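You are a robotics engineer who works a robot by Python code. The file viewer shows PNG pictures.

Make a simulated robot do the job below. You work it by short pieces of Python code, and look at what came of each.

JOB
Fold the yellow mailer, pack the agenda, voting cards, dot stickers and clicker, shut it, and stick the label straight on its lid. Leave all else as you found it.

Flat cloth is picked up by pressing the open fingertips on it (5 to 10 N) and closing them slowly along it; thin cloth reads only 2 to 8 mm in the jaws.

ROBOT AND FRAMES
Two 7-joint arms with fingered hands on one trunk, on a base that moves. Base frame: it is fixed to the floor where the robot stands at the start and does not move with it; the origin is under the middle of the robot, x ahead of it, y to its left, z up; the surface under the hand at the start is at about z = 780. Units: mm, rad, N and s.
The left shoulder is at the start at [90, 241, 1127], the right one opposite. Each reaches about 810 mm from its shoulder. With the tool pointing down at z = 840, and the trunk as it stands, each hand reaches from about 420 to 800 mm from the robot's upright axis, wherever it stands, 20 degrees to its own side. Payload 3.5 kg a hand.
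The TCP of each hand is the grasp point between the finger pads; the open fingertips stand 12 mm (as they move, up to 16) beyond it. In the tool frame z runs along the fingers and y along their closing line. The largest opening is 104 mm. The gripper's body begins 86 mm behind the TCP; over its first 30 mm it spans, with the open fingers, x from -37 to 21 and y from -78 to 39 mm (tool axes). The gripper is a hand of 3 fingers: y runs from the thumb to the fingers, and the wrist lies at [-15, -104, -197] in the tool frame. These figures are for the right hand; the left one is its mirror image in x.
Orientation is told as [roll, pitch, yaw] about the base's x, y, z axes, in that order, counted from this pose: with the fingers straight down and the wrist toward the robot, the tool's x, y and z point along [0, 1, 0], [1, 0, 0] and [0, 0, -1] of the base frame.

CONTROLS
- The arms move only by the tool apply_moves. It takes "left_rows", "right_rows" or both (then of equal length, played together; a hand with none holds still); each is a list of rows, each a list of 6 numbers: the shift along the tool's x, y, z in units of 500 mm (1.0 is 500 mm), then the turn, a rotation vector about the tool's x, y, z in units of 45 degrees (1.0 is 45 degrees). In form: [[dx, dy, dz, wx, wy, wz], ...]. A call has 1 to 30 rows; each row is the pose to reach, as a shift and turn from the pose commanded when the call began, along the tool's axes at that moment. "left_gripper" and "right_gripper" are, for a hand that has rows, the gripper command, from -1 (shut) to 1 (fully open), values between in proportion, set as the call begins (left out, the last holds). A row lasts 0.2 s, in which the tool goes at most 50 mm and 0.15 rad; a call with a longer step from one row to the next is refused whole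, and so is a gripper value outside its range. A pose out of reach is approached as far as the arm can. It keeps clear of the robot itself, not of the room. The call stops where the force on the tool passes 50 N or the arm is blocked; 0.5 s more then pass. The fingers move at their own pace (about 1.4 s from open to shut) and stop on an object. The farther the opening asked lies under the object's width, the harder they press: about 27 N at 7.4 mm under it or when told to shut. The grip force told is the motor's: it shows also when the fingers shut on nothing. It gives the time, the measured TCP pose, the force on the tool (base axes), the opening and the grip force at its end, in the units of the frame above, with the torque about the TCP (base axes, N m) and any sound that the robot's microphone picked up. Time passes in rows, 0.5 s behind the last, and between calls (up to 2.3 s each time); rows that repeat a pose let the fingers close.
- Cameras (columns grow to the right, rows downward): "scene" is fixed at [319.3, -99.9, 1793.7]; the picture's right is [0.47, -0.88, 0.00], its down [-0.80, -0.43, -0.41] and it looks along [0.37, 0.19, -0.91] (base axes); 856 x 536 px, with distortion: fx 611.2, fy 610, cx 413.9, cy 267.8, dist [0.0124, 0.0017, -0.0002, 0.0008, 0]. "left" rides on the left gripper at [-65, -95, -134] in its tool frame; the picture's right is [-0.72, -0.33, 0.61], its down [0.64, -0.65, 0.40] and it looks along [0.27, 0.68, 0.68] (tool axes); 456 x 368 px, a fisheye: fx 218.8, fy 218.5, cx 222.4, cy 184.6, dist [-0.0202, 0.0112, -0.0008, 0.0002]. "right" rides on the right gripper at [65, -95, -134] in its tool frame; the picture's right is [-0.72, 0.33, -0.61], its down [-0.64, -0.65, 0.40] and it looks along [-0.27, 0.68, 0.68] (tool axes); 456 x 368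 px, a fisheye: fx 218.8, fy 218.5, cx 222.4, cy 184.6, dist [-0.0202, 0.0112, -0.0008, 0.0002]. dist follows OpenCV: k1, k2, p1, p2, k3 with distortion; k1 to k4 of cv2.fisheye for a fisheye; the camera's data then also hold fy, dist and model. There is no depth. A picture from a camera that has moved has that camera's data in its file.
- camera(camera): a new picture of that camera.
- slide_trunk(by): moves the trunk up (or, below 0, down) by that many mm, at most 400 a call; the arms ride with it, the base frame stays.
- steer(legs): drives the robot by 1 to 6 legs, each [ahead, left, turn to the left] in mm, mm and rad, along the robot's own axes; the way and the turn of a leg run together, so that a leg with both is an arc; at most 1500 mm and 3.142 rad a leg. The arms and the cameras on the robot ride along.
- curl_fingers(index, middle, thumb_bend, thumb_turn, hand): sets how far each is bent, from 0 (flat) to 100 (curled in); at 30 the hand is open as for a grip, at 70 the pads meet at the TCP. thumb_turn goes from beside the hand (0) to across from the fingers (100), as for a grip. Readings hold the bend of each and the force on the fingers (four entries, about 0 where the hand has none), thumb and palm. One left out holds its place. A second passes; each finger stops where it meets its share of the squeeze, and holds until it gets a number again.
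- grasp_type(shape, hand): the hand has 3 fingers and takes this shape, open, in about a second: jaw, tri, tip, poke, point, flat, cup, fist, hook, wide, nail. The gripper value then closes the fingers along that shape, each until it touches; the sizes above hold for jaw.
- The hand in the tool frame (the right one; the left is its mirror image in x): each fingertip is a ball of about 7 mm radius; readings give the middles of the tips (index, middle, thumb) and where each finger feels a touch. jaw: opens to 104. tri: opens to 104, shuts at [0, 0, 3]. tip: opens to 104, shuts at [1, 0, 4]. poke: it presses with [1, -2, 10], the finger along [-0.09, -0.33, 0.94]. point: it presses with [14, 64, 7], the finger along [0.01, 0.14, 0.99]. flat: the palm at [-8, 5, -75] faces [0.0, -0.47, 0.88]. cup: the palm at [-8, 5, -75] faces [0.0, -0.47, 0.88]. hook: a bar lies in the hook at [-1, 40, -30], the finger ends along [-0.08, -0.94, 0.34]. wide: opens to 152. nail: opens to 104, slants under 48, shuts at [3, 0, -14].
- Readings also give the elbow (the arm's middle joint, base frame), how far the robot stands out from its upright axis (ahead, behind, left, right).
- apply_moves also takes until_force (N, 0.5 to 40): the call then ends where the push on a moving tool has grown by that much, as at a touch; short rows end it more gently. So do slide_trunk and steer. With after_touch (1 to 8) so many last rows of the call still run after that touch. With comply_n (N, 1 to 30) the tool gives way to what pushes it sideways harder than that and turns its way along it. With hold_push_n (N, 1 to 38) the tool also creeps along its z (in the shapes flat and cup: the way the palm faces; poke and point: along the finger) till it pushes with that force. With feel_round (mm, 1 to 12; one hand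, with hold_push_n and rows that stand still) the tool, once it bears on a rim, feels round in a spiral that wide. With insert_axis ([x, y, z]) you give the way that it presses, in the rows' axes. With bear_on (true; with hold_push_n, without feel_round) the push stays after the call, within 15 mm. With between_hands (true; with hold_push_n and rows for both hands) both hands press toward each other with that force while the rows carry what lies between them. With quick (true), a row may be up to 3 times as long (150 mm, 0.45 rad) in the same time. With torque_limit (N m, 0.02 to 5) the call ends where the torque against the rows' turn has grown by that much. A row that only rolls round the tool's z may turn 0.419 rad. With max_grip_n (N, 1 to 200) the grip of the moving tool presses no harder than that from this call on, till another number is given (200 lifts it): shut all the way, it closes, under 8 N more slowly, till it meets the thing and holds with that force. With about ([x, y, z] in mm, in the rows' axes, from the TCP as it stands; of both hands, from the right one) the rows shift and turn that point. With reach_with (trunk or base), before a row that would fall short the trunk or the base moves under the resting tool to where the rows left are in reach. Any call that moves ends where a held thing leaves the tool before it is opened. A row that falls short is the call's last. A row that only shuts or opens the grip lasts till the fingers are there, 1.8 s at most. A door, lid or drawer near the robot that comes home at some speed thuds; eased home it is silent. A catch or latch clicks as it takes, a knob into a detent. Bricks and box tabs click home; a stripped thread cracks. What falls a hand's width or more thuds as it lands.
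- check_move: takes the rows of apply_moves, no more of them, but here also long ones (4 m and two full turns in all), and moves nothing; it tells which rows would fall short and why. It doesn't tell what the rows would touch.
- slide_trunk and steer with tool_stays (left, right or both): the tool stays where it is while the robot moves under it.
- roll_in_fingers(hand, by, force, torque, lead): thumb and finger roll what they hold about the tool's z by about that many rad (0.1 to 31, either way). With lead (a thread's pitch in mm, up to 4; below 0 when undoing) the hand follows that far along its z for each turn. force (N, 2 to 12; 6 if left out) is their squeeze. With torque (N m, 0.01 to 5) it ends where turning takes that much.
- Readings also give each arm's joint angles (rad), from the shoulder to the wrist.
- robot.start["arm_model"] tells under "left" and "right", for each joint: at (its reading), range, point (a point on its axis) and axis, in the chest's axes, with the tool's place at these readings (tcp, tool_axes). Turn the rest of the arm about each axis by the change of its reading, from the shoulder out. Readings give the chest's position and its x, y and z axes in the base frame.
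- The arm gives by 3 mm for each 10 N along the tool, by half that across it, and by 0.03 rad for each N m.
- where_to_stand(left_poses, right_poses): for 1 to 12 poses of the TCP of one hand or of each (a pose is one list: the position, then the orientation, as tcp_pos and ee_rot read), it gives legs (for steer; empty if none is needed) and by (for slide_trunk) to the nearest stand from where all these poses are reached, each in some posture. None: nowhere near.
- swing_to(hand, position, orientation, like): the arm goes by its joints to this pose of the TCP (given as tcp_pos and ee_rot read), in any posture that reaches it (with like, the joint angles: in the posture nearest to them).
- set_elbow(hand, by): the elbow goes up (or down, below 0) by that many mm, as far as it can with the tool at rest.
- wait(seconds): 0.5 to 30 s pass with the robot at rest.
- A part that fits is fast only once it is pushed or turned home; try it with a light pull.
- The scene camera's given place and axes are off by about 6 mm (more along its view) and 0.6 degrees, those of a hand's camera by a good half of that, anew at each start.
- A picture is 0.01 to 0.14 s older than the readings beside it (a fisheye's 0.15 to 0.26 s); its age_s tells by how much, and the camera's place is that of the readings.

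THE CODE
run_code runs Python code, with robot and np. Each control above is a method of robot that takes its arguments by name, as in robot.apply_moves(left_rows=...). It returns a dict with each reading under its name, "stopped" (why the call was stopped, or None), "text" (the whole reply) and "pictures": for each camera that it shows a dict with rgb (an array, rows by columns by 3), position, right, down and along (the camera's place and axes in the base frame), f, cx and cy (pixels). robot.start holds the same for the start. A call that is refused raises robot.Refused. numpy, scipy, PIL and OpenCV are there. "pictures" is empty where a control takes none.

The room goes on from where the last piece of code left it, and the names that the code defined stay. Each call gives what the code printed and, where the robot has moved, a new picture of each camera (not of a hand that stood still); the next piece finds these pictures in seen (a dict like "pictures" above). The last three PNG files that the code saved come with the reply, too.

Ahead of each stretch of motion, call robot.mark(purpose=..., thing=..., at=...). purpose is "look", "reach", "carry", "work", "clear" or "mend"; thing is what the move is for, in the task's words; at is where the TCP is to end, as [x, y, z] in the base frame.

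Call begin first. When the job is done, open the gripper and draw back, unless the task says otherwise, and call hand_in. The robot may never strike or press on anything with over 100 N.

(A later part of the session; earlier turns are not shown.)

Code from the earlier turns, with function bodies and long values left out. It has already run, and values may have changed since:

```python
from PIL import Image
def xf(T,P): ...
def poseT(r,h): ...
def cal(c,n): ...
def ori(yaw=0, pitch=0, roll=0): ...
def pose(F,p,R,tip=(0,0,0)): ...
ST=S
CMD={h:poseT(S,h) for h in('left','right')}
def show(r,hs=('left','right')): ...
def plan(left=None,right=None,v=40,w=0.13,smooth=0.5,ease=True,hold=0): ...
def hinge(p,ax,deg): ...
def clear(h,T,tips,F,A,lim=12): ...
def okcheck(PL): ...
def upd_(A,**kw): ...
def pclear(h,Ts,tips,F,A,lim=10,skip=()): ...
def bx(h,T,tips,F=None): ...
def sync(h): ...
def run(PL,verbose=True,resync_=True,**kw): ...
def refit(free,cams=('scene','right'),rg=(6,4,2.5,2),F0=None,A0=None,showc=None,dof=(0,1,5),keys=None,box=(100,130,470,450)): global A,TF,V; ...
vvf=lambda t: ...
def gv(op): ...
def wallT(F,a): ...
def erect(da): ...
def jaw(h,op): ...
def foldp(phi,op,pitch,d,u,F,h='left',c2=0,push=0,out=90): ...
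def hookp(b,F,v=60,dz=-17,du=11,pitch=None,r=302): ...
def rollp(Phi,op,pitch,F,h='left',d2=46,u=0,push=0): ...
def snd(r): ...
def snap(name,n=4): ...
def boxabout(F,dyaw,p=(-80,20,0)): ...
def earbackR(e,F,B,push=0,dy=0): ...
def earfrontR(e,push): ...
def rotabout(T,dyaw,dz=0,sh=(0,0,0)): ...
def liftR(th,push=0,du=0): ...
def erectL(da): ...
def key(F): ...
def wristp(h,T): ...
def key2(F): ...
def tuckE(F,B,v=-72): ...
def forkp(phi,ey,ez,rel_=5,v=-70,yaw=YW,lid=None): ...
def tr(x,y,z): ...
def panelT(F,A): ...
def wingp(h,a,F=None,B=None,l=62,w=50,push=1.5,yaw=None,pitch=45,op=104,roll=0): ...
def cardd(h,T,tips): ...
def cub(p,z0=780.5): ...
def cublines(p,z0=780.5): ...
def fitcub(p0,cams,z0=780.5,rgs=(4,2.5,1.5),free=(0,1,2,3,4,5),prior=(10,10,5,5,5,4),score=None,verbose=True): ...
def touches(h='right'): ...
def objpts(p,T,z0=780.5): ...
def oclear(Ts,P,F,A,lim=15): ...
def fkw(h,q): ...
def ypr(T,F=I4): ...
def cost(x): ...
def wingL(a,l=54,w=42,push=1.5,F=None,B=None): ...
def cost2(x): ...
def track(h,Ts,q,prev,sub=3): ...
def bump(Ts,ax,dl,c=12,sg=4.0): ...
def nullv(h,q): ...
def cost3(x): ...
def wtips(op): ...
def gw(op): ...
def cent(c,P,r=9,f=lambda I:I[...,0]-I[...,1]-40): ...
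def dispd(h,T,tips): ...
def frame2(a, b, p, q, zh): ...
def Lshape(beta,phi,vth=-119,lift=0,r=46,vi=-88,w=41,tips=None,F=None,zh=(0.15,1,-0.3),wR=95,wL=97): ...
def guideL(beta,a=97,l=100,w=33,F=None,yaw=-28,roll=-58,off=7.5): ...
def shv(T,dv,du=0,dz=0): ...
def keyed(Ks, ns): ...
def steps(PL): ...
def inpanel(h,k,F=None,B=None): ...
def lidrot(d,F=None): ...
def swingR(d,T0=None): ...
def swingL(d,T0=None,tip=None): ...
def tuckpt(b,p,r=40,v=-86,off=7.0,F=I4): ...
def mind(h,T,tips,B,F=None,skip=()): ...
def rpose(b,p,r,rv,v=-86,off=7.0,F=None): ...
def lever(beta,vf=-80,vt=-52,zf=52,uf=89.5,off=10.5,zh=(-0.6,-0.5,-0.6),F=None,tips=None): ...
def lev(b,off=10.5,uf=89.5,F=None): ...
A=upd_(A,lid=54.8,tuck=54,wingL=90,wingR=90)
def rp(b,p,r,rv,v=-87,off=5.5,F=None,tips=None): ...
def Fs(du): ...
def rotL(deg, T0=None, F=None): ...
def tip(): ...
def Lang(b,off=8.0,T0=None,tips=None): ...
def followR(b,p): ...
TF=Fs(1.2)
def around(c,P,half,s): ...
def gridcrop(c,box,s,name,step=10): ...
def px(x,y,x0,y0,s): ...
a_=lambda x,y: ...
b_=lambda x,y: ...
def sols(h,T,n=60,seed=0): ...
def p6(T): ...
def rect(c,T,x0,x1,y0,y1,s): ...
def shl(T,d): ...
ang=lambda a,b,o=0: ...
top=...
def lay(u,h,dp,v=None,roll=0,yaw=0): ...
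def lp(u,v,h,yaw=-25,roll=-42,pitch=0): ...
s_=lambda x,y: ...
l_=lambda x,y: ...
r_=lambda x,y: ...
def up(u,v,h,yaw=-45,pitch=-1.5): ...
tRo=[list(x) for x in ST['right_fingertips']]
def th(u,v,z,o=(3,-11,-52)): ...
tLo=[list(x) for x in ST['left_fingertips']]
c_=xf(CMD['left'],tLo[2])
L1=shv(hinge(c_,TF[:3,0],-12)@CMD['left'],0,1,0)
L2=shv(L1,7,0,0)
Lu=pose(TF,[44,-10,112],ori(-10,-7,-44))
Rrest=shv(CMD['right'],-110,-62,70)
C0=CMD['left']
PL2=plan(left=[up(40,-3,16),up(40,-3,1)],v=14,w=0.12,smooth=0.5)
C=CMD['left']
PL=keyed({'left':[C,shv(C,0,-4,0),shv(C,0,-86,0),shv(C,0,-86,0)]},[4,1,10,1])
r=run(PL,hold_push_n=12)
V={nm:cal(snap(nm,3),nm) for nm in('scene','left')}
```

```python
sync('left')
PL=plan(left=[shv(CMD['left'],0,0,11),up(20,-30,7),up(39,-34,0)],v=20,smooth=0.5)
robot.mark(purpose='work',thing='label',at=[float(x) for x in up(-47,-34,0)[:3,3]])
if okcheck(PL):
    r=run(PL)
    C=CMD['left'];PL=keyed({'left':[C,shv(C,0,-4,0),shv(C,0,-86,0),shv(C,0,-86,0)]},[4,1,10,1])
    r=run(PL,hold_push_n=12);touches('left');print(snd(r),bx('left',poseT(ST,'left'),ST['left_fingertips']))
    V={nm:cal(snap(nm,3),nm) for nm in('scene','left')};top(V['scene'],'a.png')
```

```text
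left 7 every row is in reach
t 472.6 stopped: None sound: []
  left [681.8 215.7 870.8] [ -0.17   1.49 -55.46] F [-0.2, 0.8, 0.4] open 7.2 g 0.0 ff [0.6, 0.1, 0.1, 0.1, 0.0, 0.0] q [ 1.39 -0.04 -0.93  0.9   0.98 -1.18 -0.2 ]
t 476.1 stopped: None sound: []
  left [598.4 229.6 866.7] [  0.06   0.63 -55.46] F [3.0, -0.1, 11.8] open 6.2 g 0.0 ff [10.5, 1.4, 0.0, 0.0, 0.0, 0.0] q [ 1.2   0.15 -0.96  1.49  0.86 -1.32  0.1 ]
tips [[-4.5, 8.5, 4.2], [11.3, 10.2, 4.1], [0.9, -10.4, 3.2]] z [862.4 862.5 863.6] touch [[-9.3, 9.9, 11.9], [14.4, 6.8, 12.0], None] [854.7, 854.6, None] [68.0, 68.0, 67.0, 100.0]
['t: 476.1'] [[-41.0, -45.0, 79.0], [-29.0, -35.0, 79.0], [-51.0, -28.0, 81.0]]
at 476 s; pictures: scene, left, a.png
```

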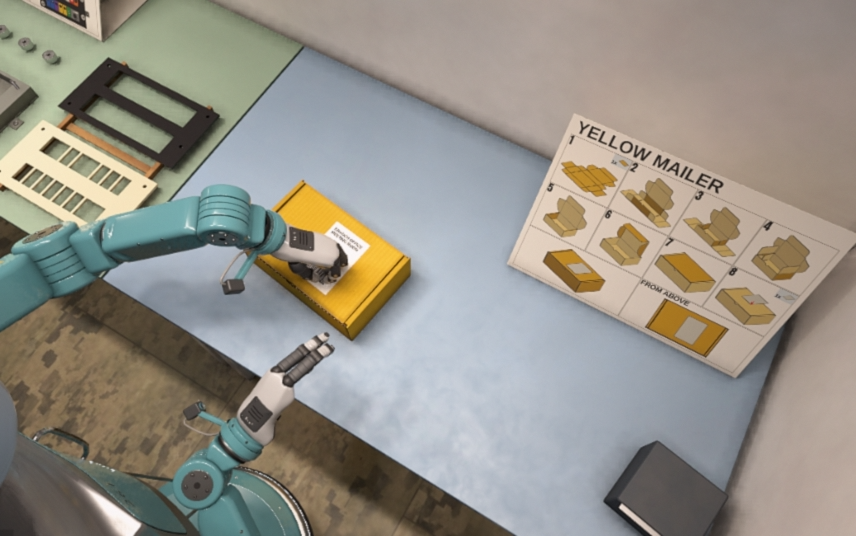

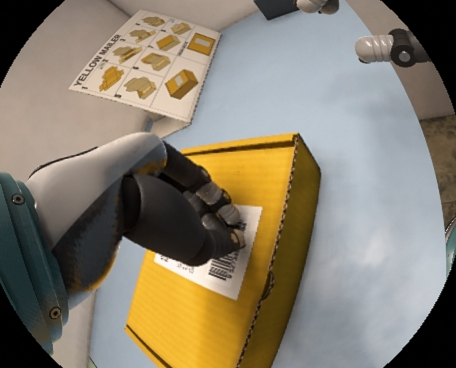

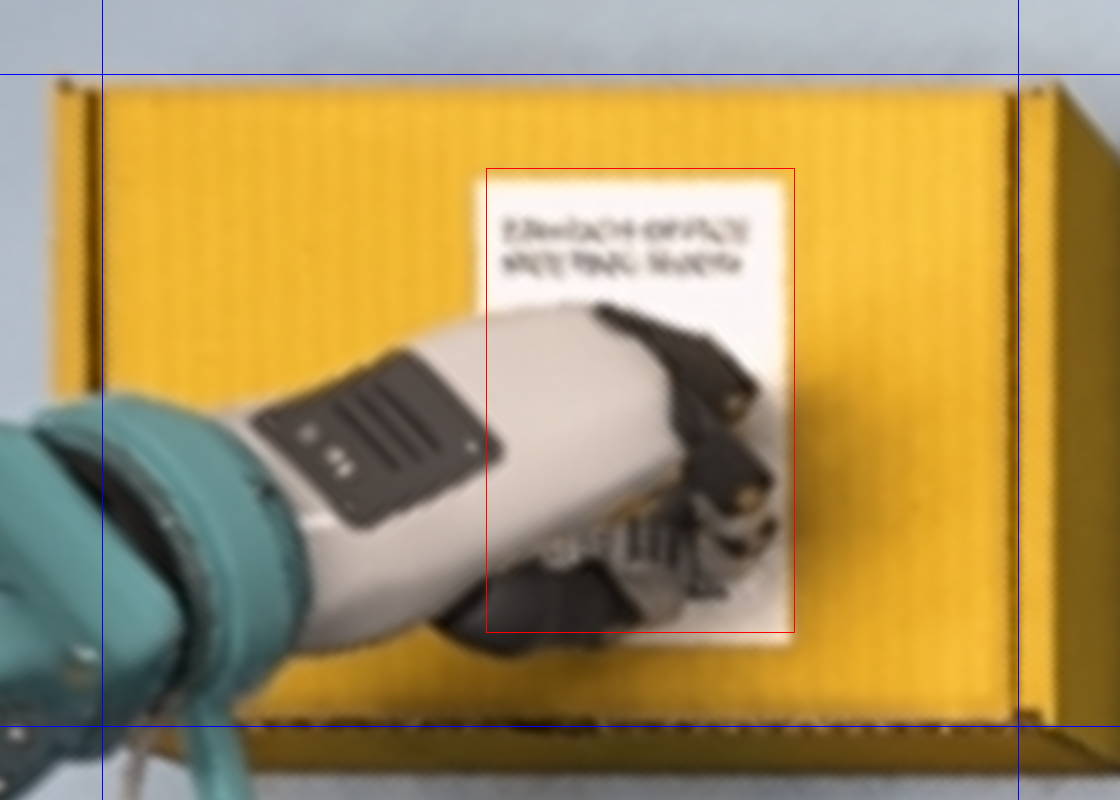

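```python
sync('left');sync('right')
T0=CMD['left'].copy()
T1=shv(T0,0,0,45)
T2=pose(TF,[-100,140,190],ori(-40,8,-5))
TR=CMD['right'].copy();TR[:3,3]+=np.array([-10,-45,25.])
print(np.round(T0[:3,3]),np.round(T2[:3,3]),np.round(TR[:3,3]))
PLa=plan(left=[T1],v=20)
PLchk=plan(left=[T1,T2],right=[TR],v=35)
if okcheck(PLchk):
    robot.mark(purpose='clear',thing='label',at=[float(x) for x in T2[:3,3]])
    r=run(PLa,resync_=False)
    if not r['stopped']:
        r=run(plan(left=[T2],right=[TR],v=35),left_gripper=1.0,right_gripper=gw(104))
```

```text
[596. 231. 860.] [575. 413. 973.] [462. 103. 951.]
left 8 every row is in reach
right 8 every row is in reach
t 477.2 stopped: None sound: []
  left [594.9 231.7 905.2] [ -0.23   1.43 -55.52] F [-0.6, -0.1, 0.1] open 6.5 g 0.1 ff [0.1, 0.1, 0.0, 0.0, 0.1, 0.0] q [ 1.27  0.14 -0.93  1.52  0.9  -1.41  0.13]
t 479.1 stopped: None sound: []
  left [574.1 412.7 971.9] [ -4.98  -8.08 -50.42] F [1.3, -0.9, 0.4] open 98.6 g 0.0 ff [0.0, 0.1, 0.0, 0.0, 0.1, 0.0] q [ 1.09  0.67 -0.55  1.95  1.24 -1.44  0.07]
  right [461.8 103.5 950.4] [ 19.37 -63.43 -33.29] F [0.1, 0.6, 0.0] open 96.9 g 0.0 ff [0.1, 0.1, 0.0, 0.0, 0.0, 0.0] q [ 0.04  0.48 -0.86  2.48  1.7   1.24 -1.81]
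at 481 s; pictures: scene, right, left
```

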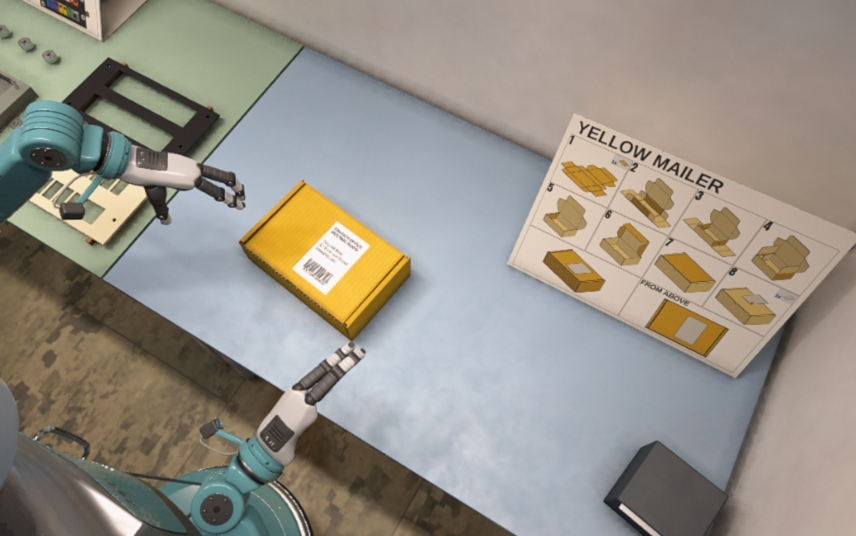

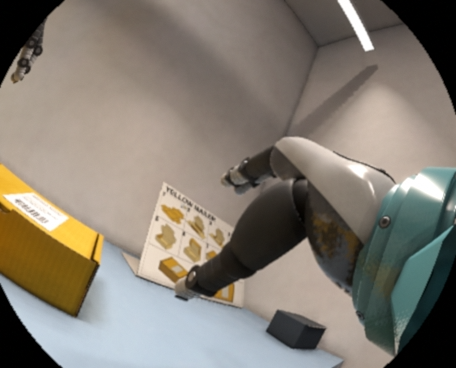

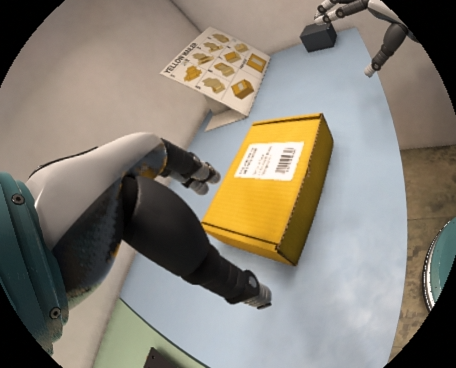

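```python
refit(['lid','back'],cams=('scene','left'),showc=())
print(np.round(TF[:3,3],1),np.degrees(np.arctan2(TF[1,0],TF[0,0])),A)
top(V['scene'],'a.png')
c=snap('scene',6)
Image.fromarray(c['rgb'][160:360,220:430]).resize((1050,1000),Image.LANCZOS).save('b.png')
Image.fromarray(c['rgb'][230:380,620:760]).resize((840,900),Image.LANCZOS).save('c.png')
```

```text
fit [648.1 257.  783.    0.    0.  -10.6] {'lid': (np.float64(88.8), 0.4), 'back': (np.float64(92.3), 0.2)} n [456, 421] med 0.55
[648.1 257.  783. ] -10.582217087952982 {'base': 0.0, 'front': 89.5, 'back': np.float64(92.30267307666384), 'lid': np.float64(88.8087343405492), 'tuck': 90, 'fearL': 90, 'bearL': 90, 'outL': 91, 'topL': 90, 'inL': 88, 'wingL': 90, 'fearR': 90, 'bearR': 90, 'outR': 90.5, 'topR': 90, 'inR': 88, 'wingR': 90, 'dl': -4}
at 483 s; pictures: a.png, b.png, c.png
```

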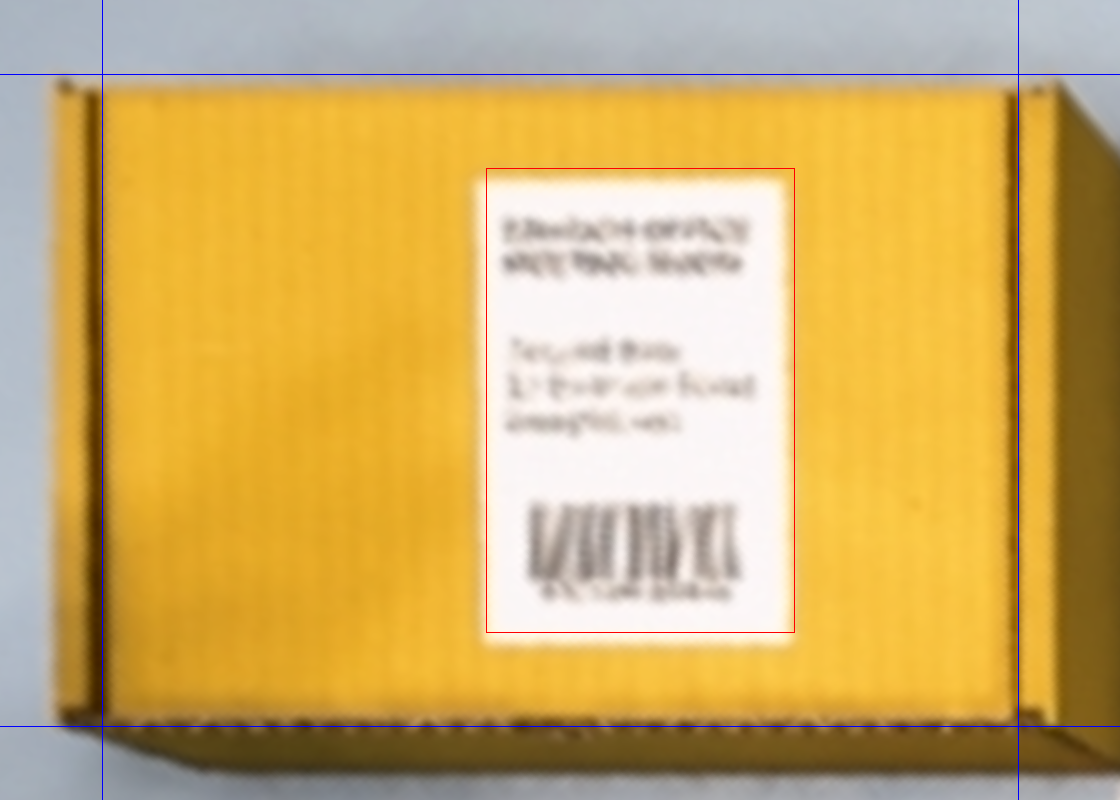

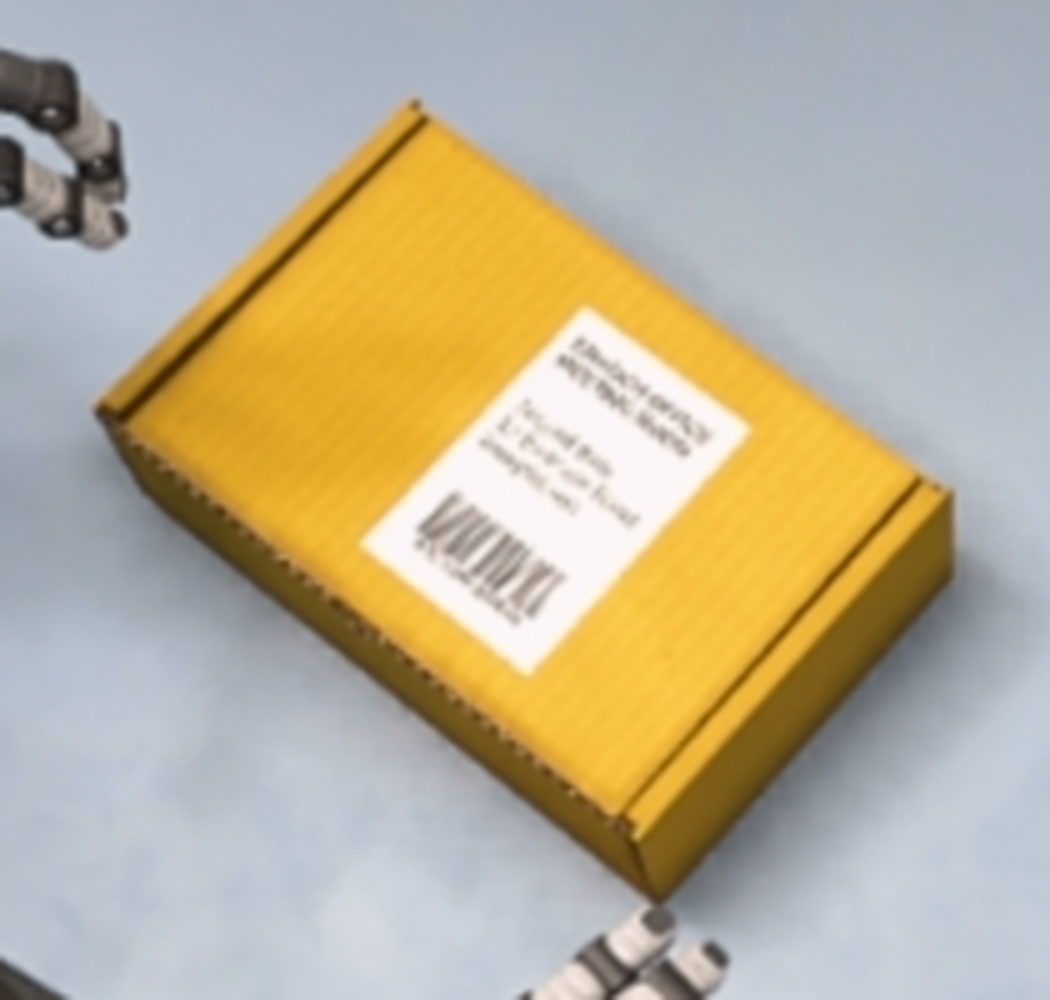

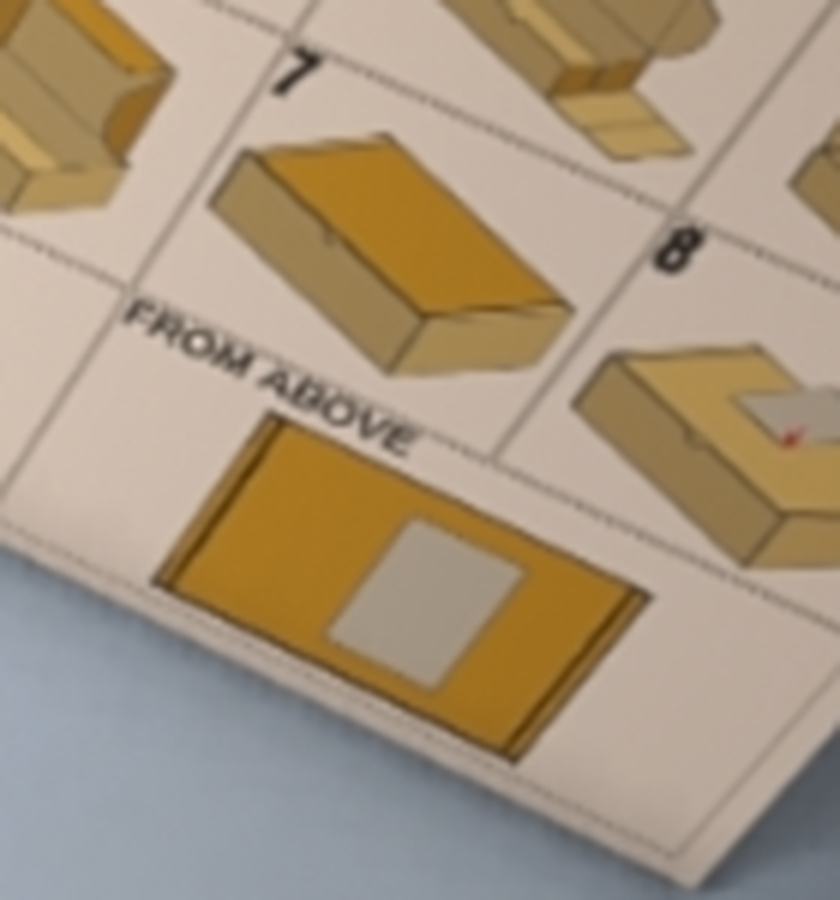

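```python
s0=robot.start['pictures']['scene']['rgb']
Image.fromarray(np.vstack([s0,c['rgb']])).save('a.png')
d=np.abs(s0.astype(int)-c['rgb'].astype(int)).max(2).clip(0,85)*3
Image.fromarray(d.astype(np.uint8)).save('b.png')
l=snap('left',4);Image.fromarray(l['rgb'][90:290,180:360]).resize((900,1000),Image.LANCZOS).save('c.png')
```

```text
at 483 s; pictures: a.png, b.png, c.png
```

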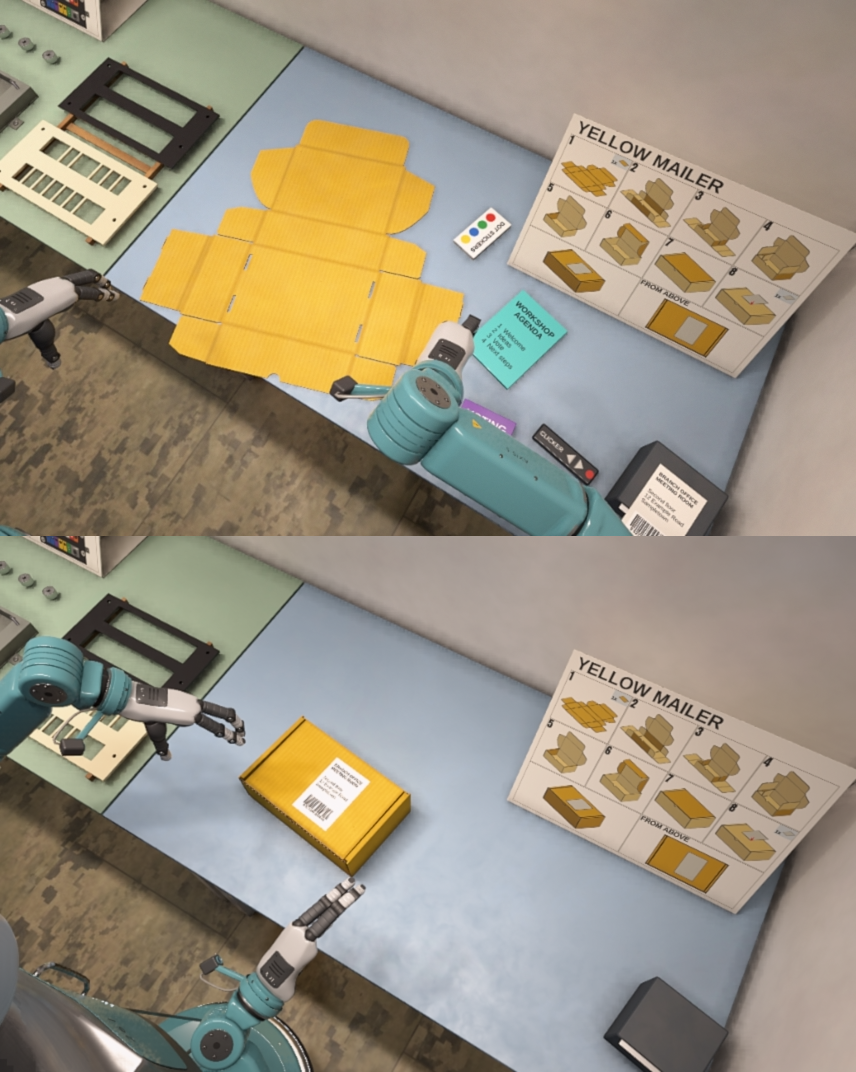

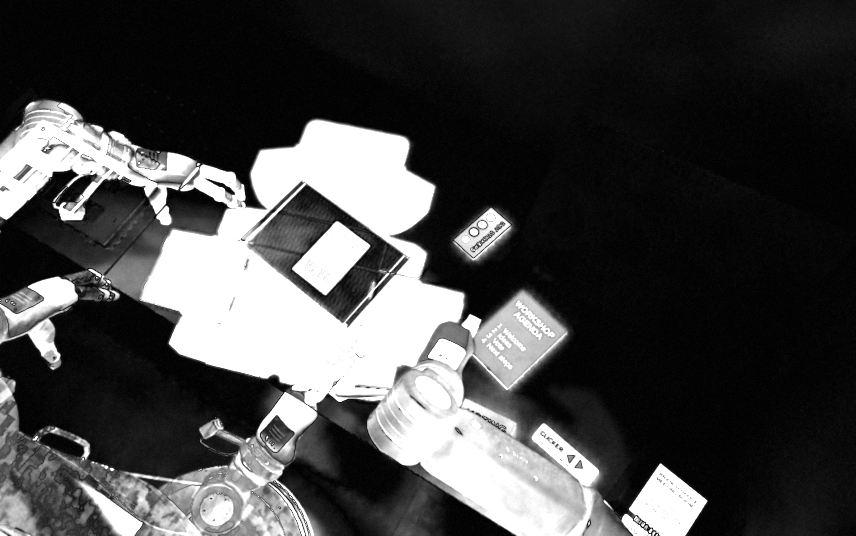

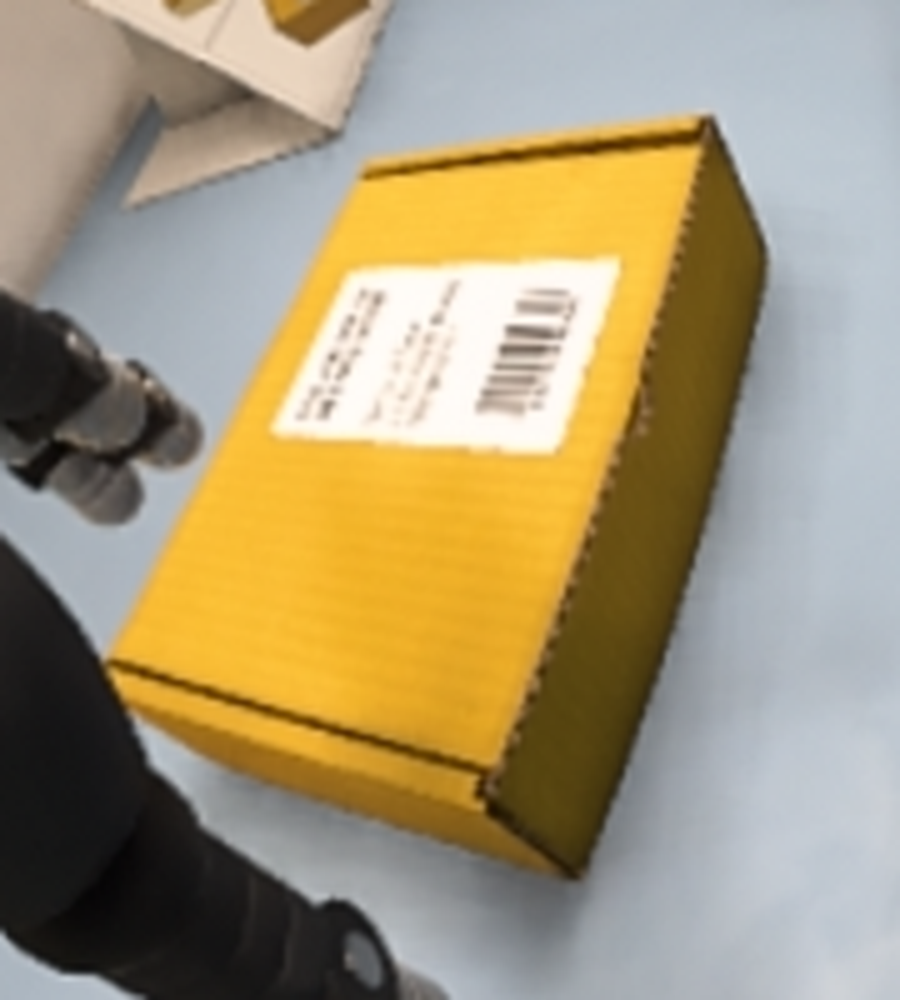

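Request:
hand_in()

```text
Handed in.
```

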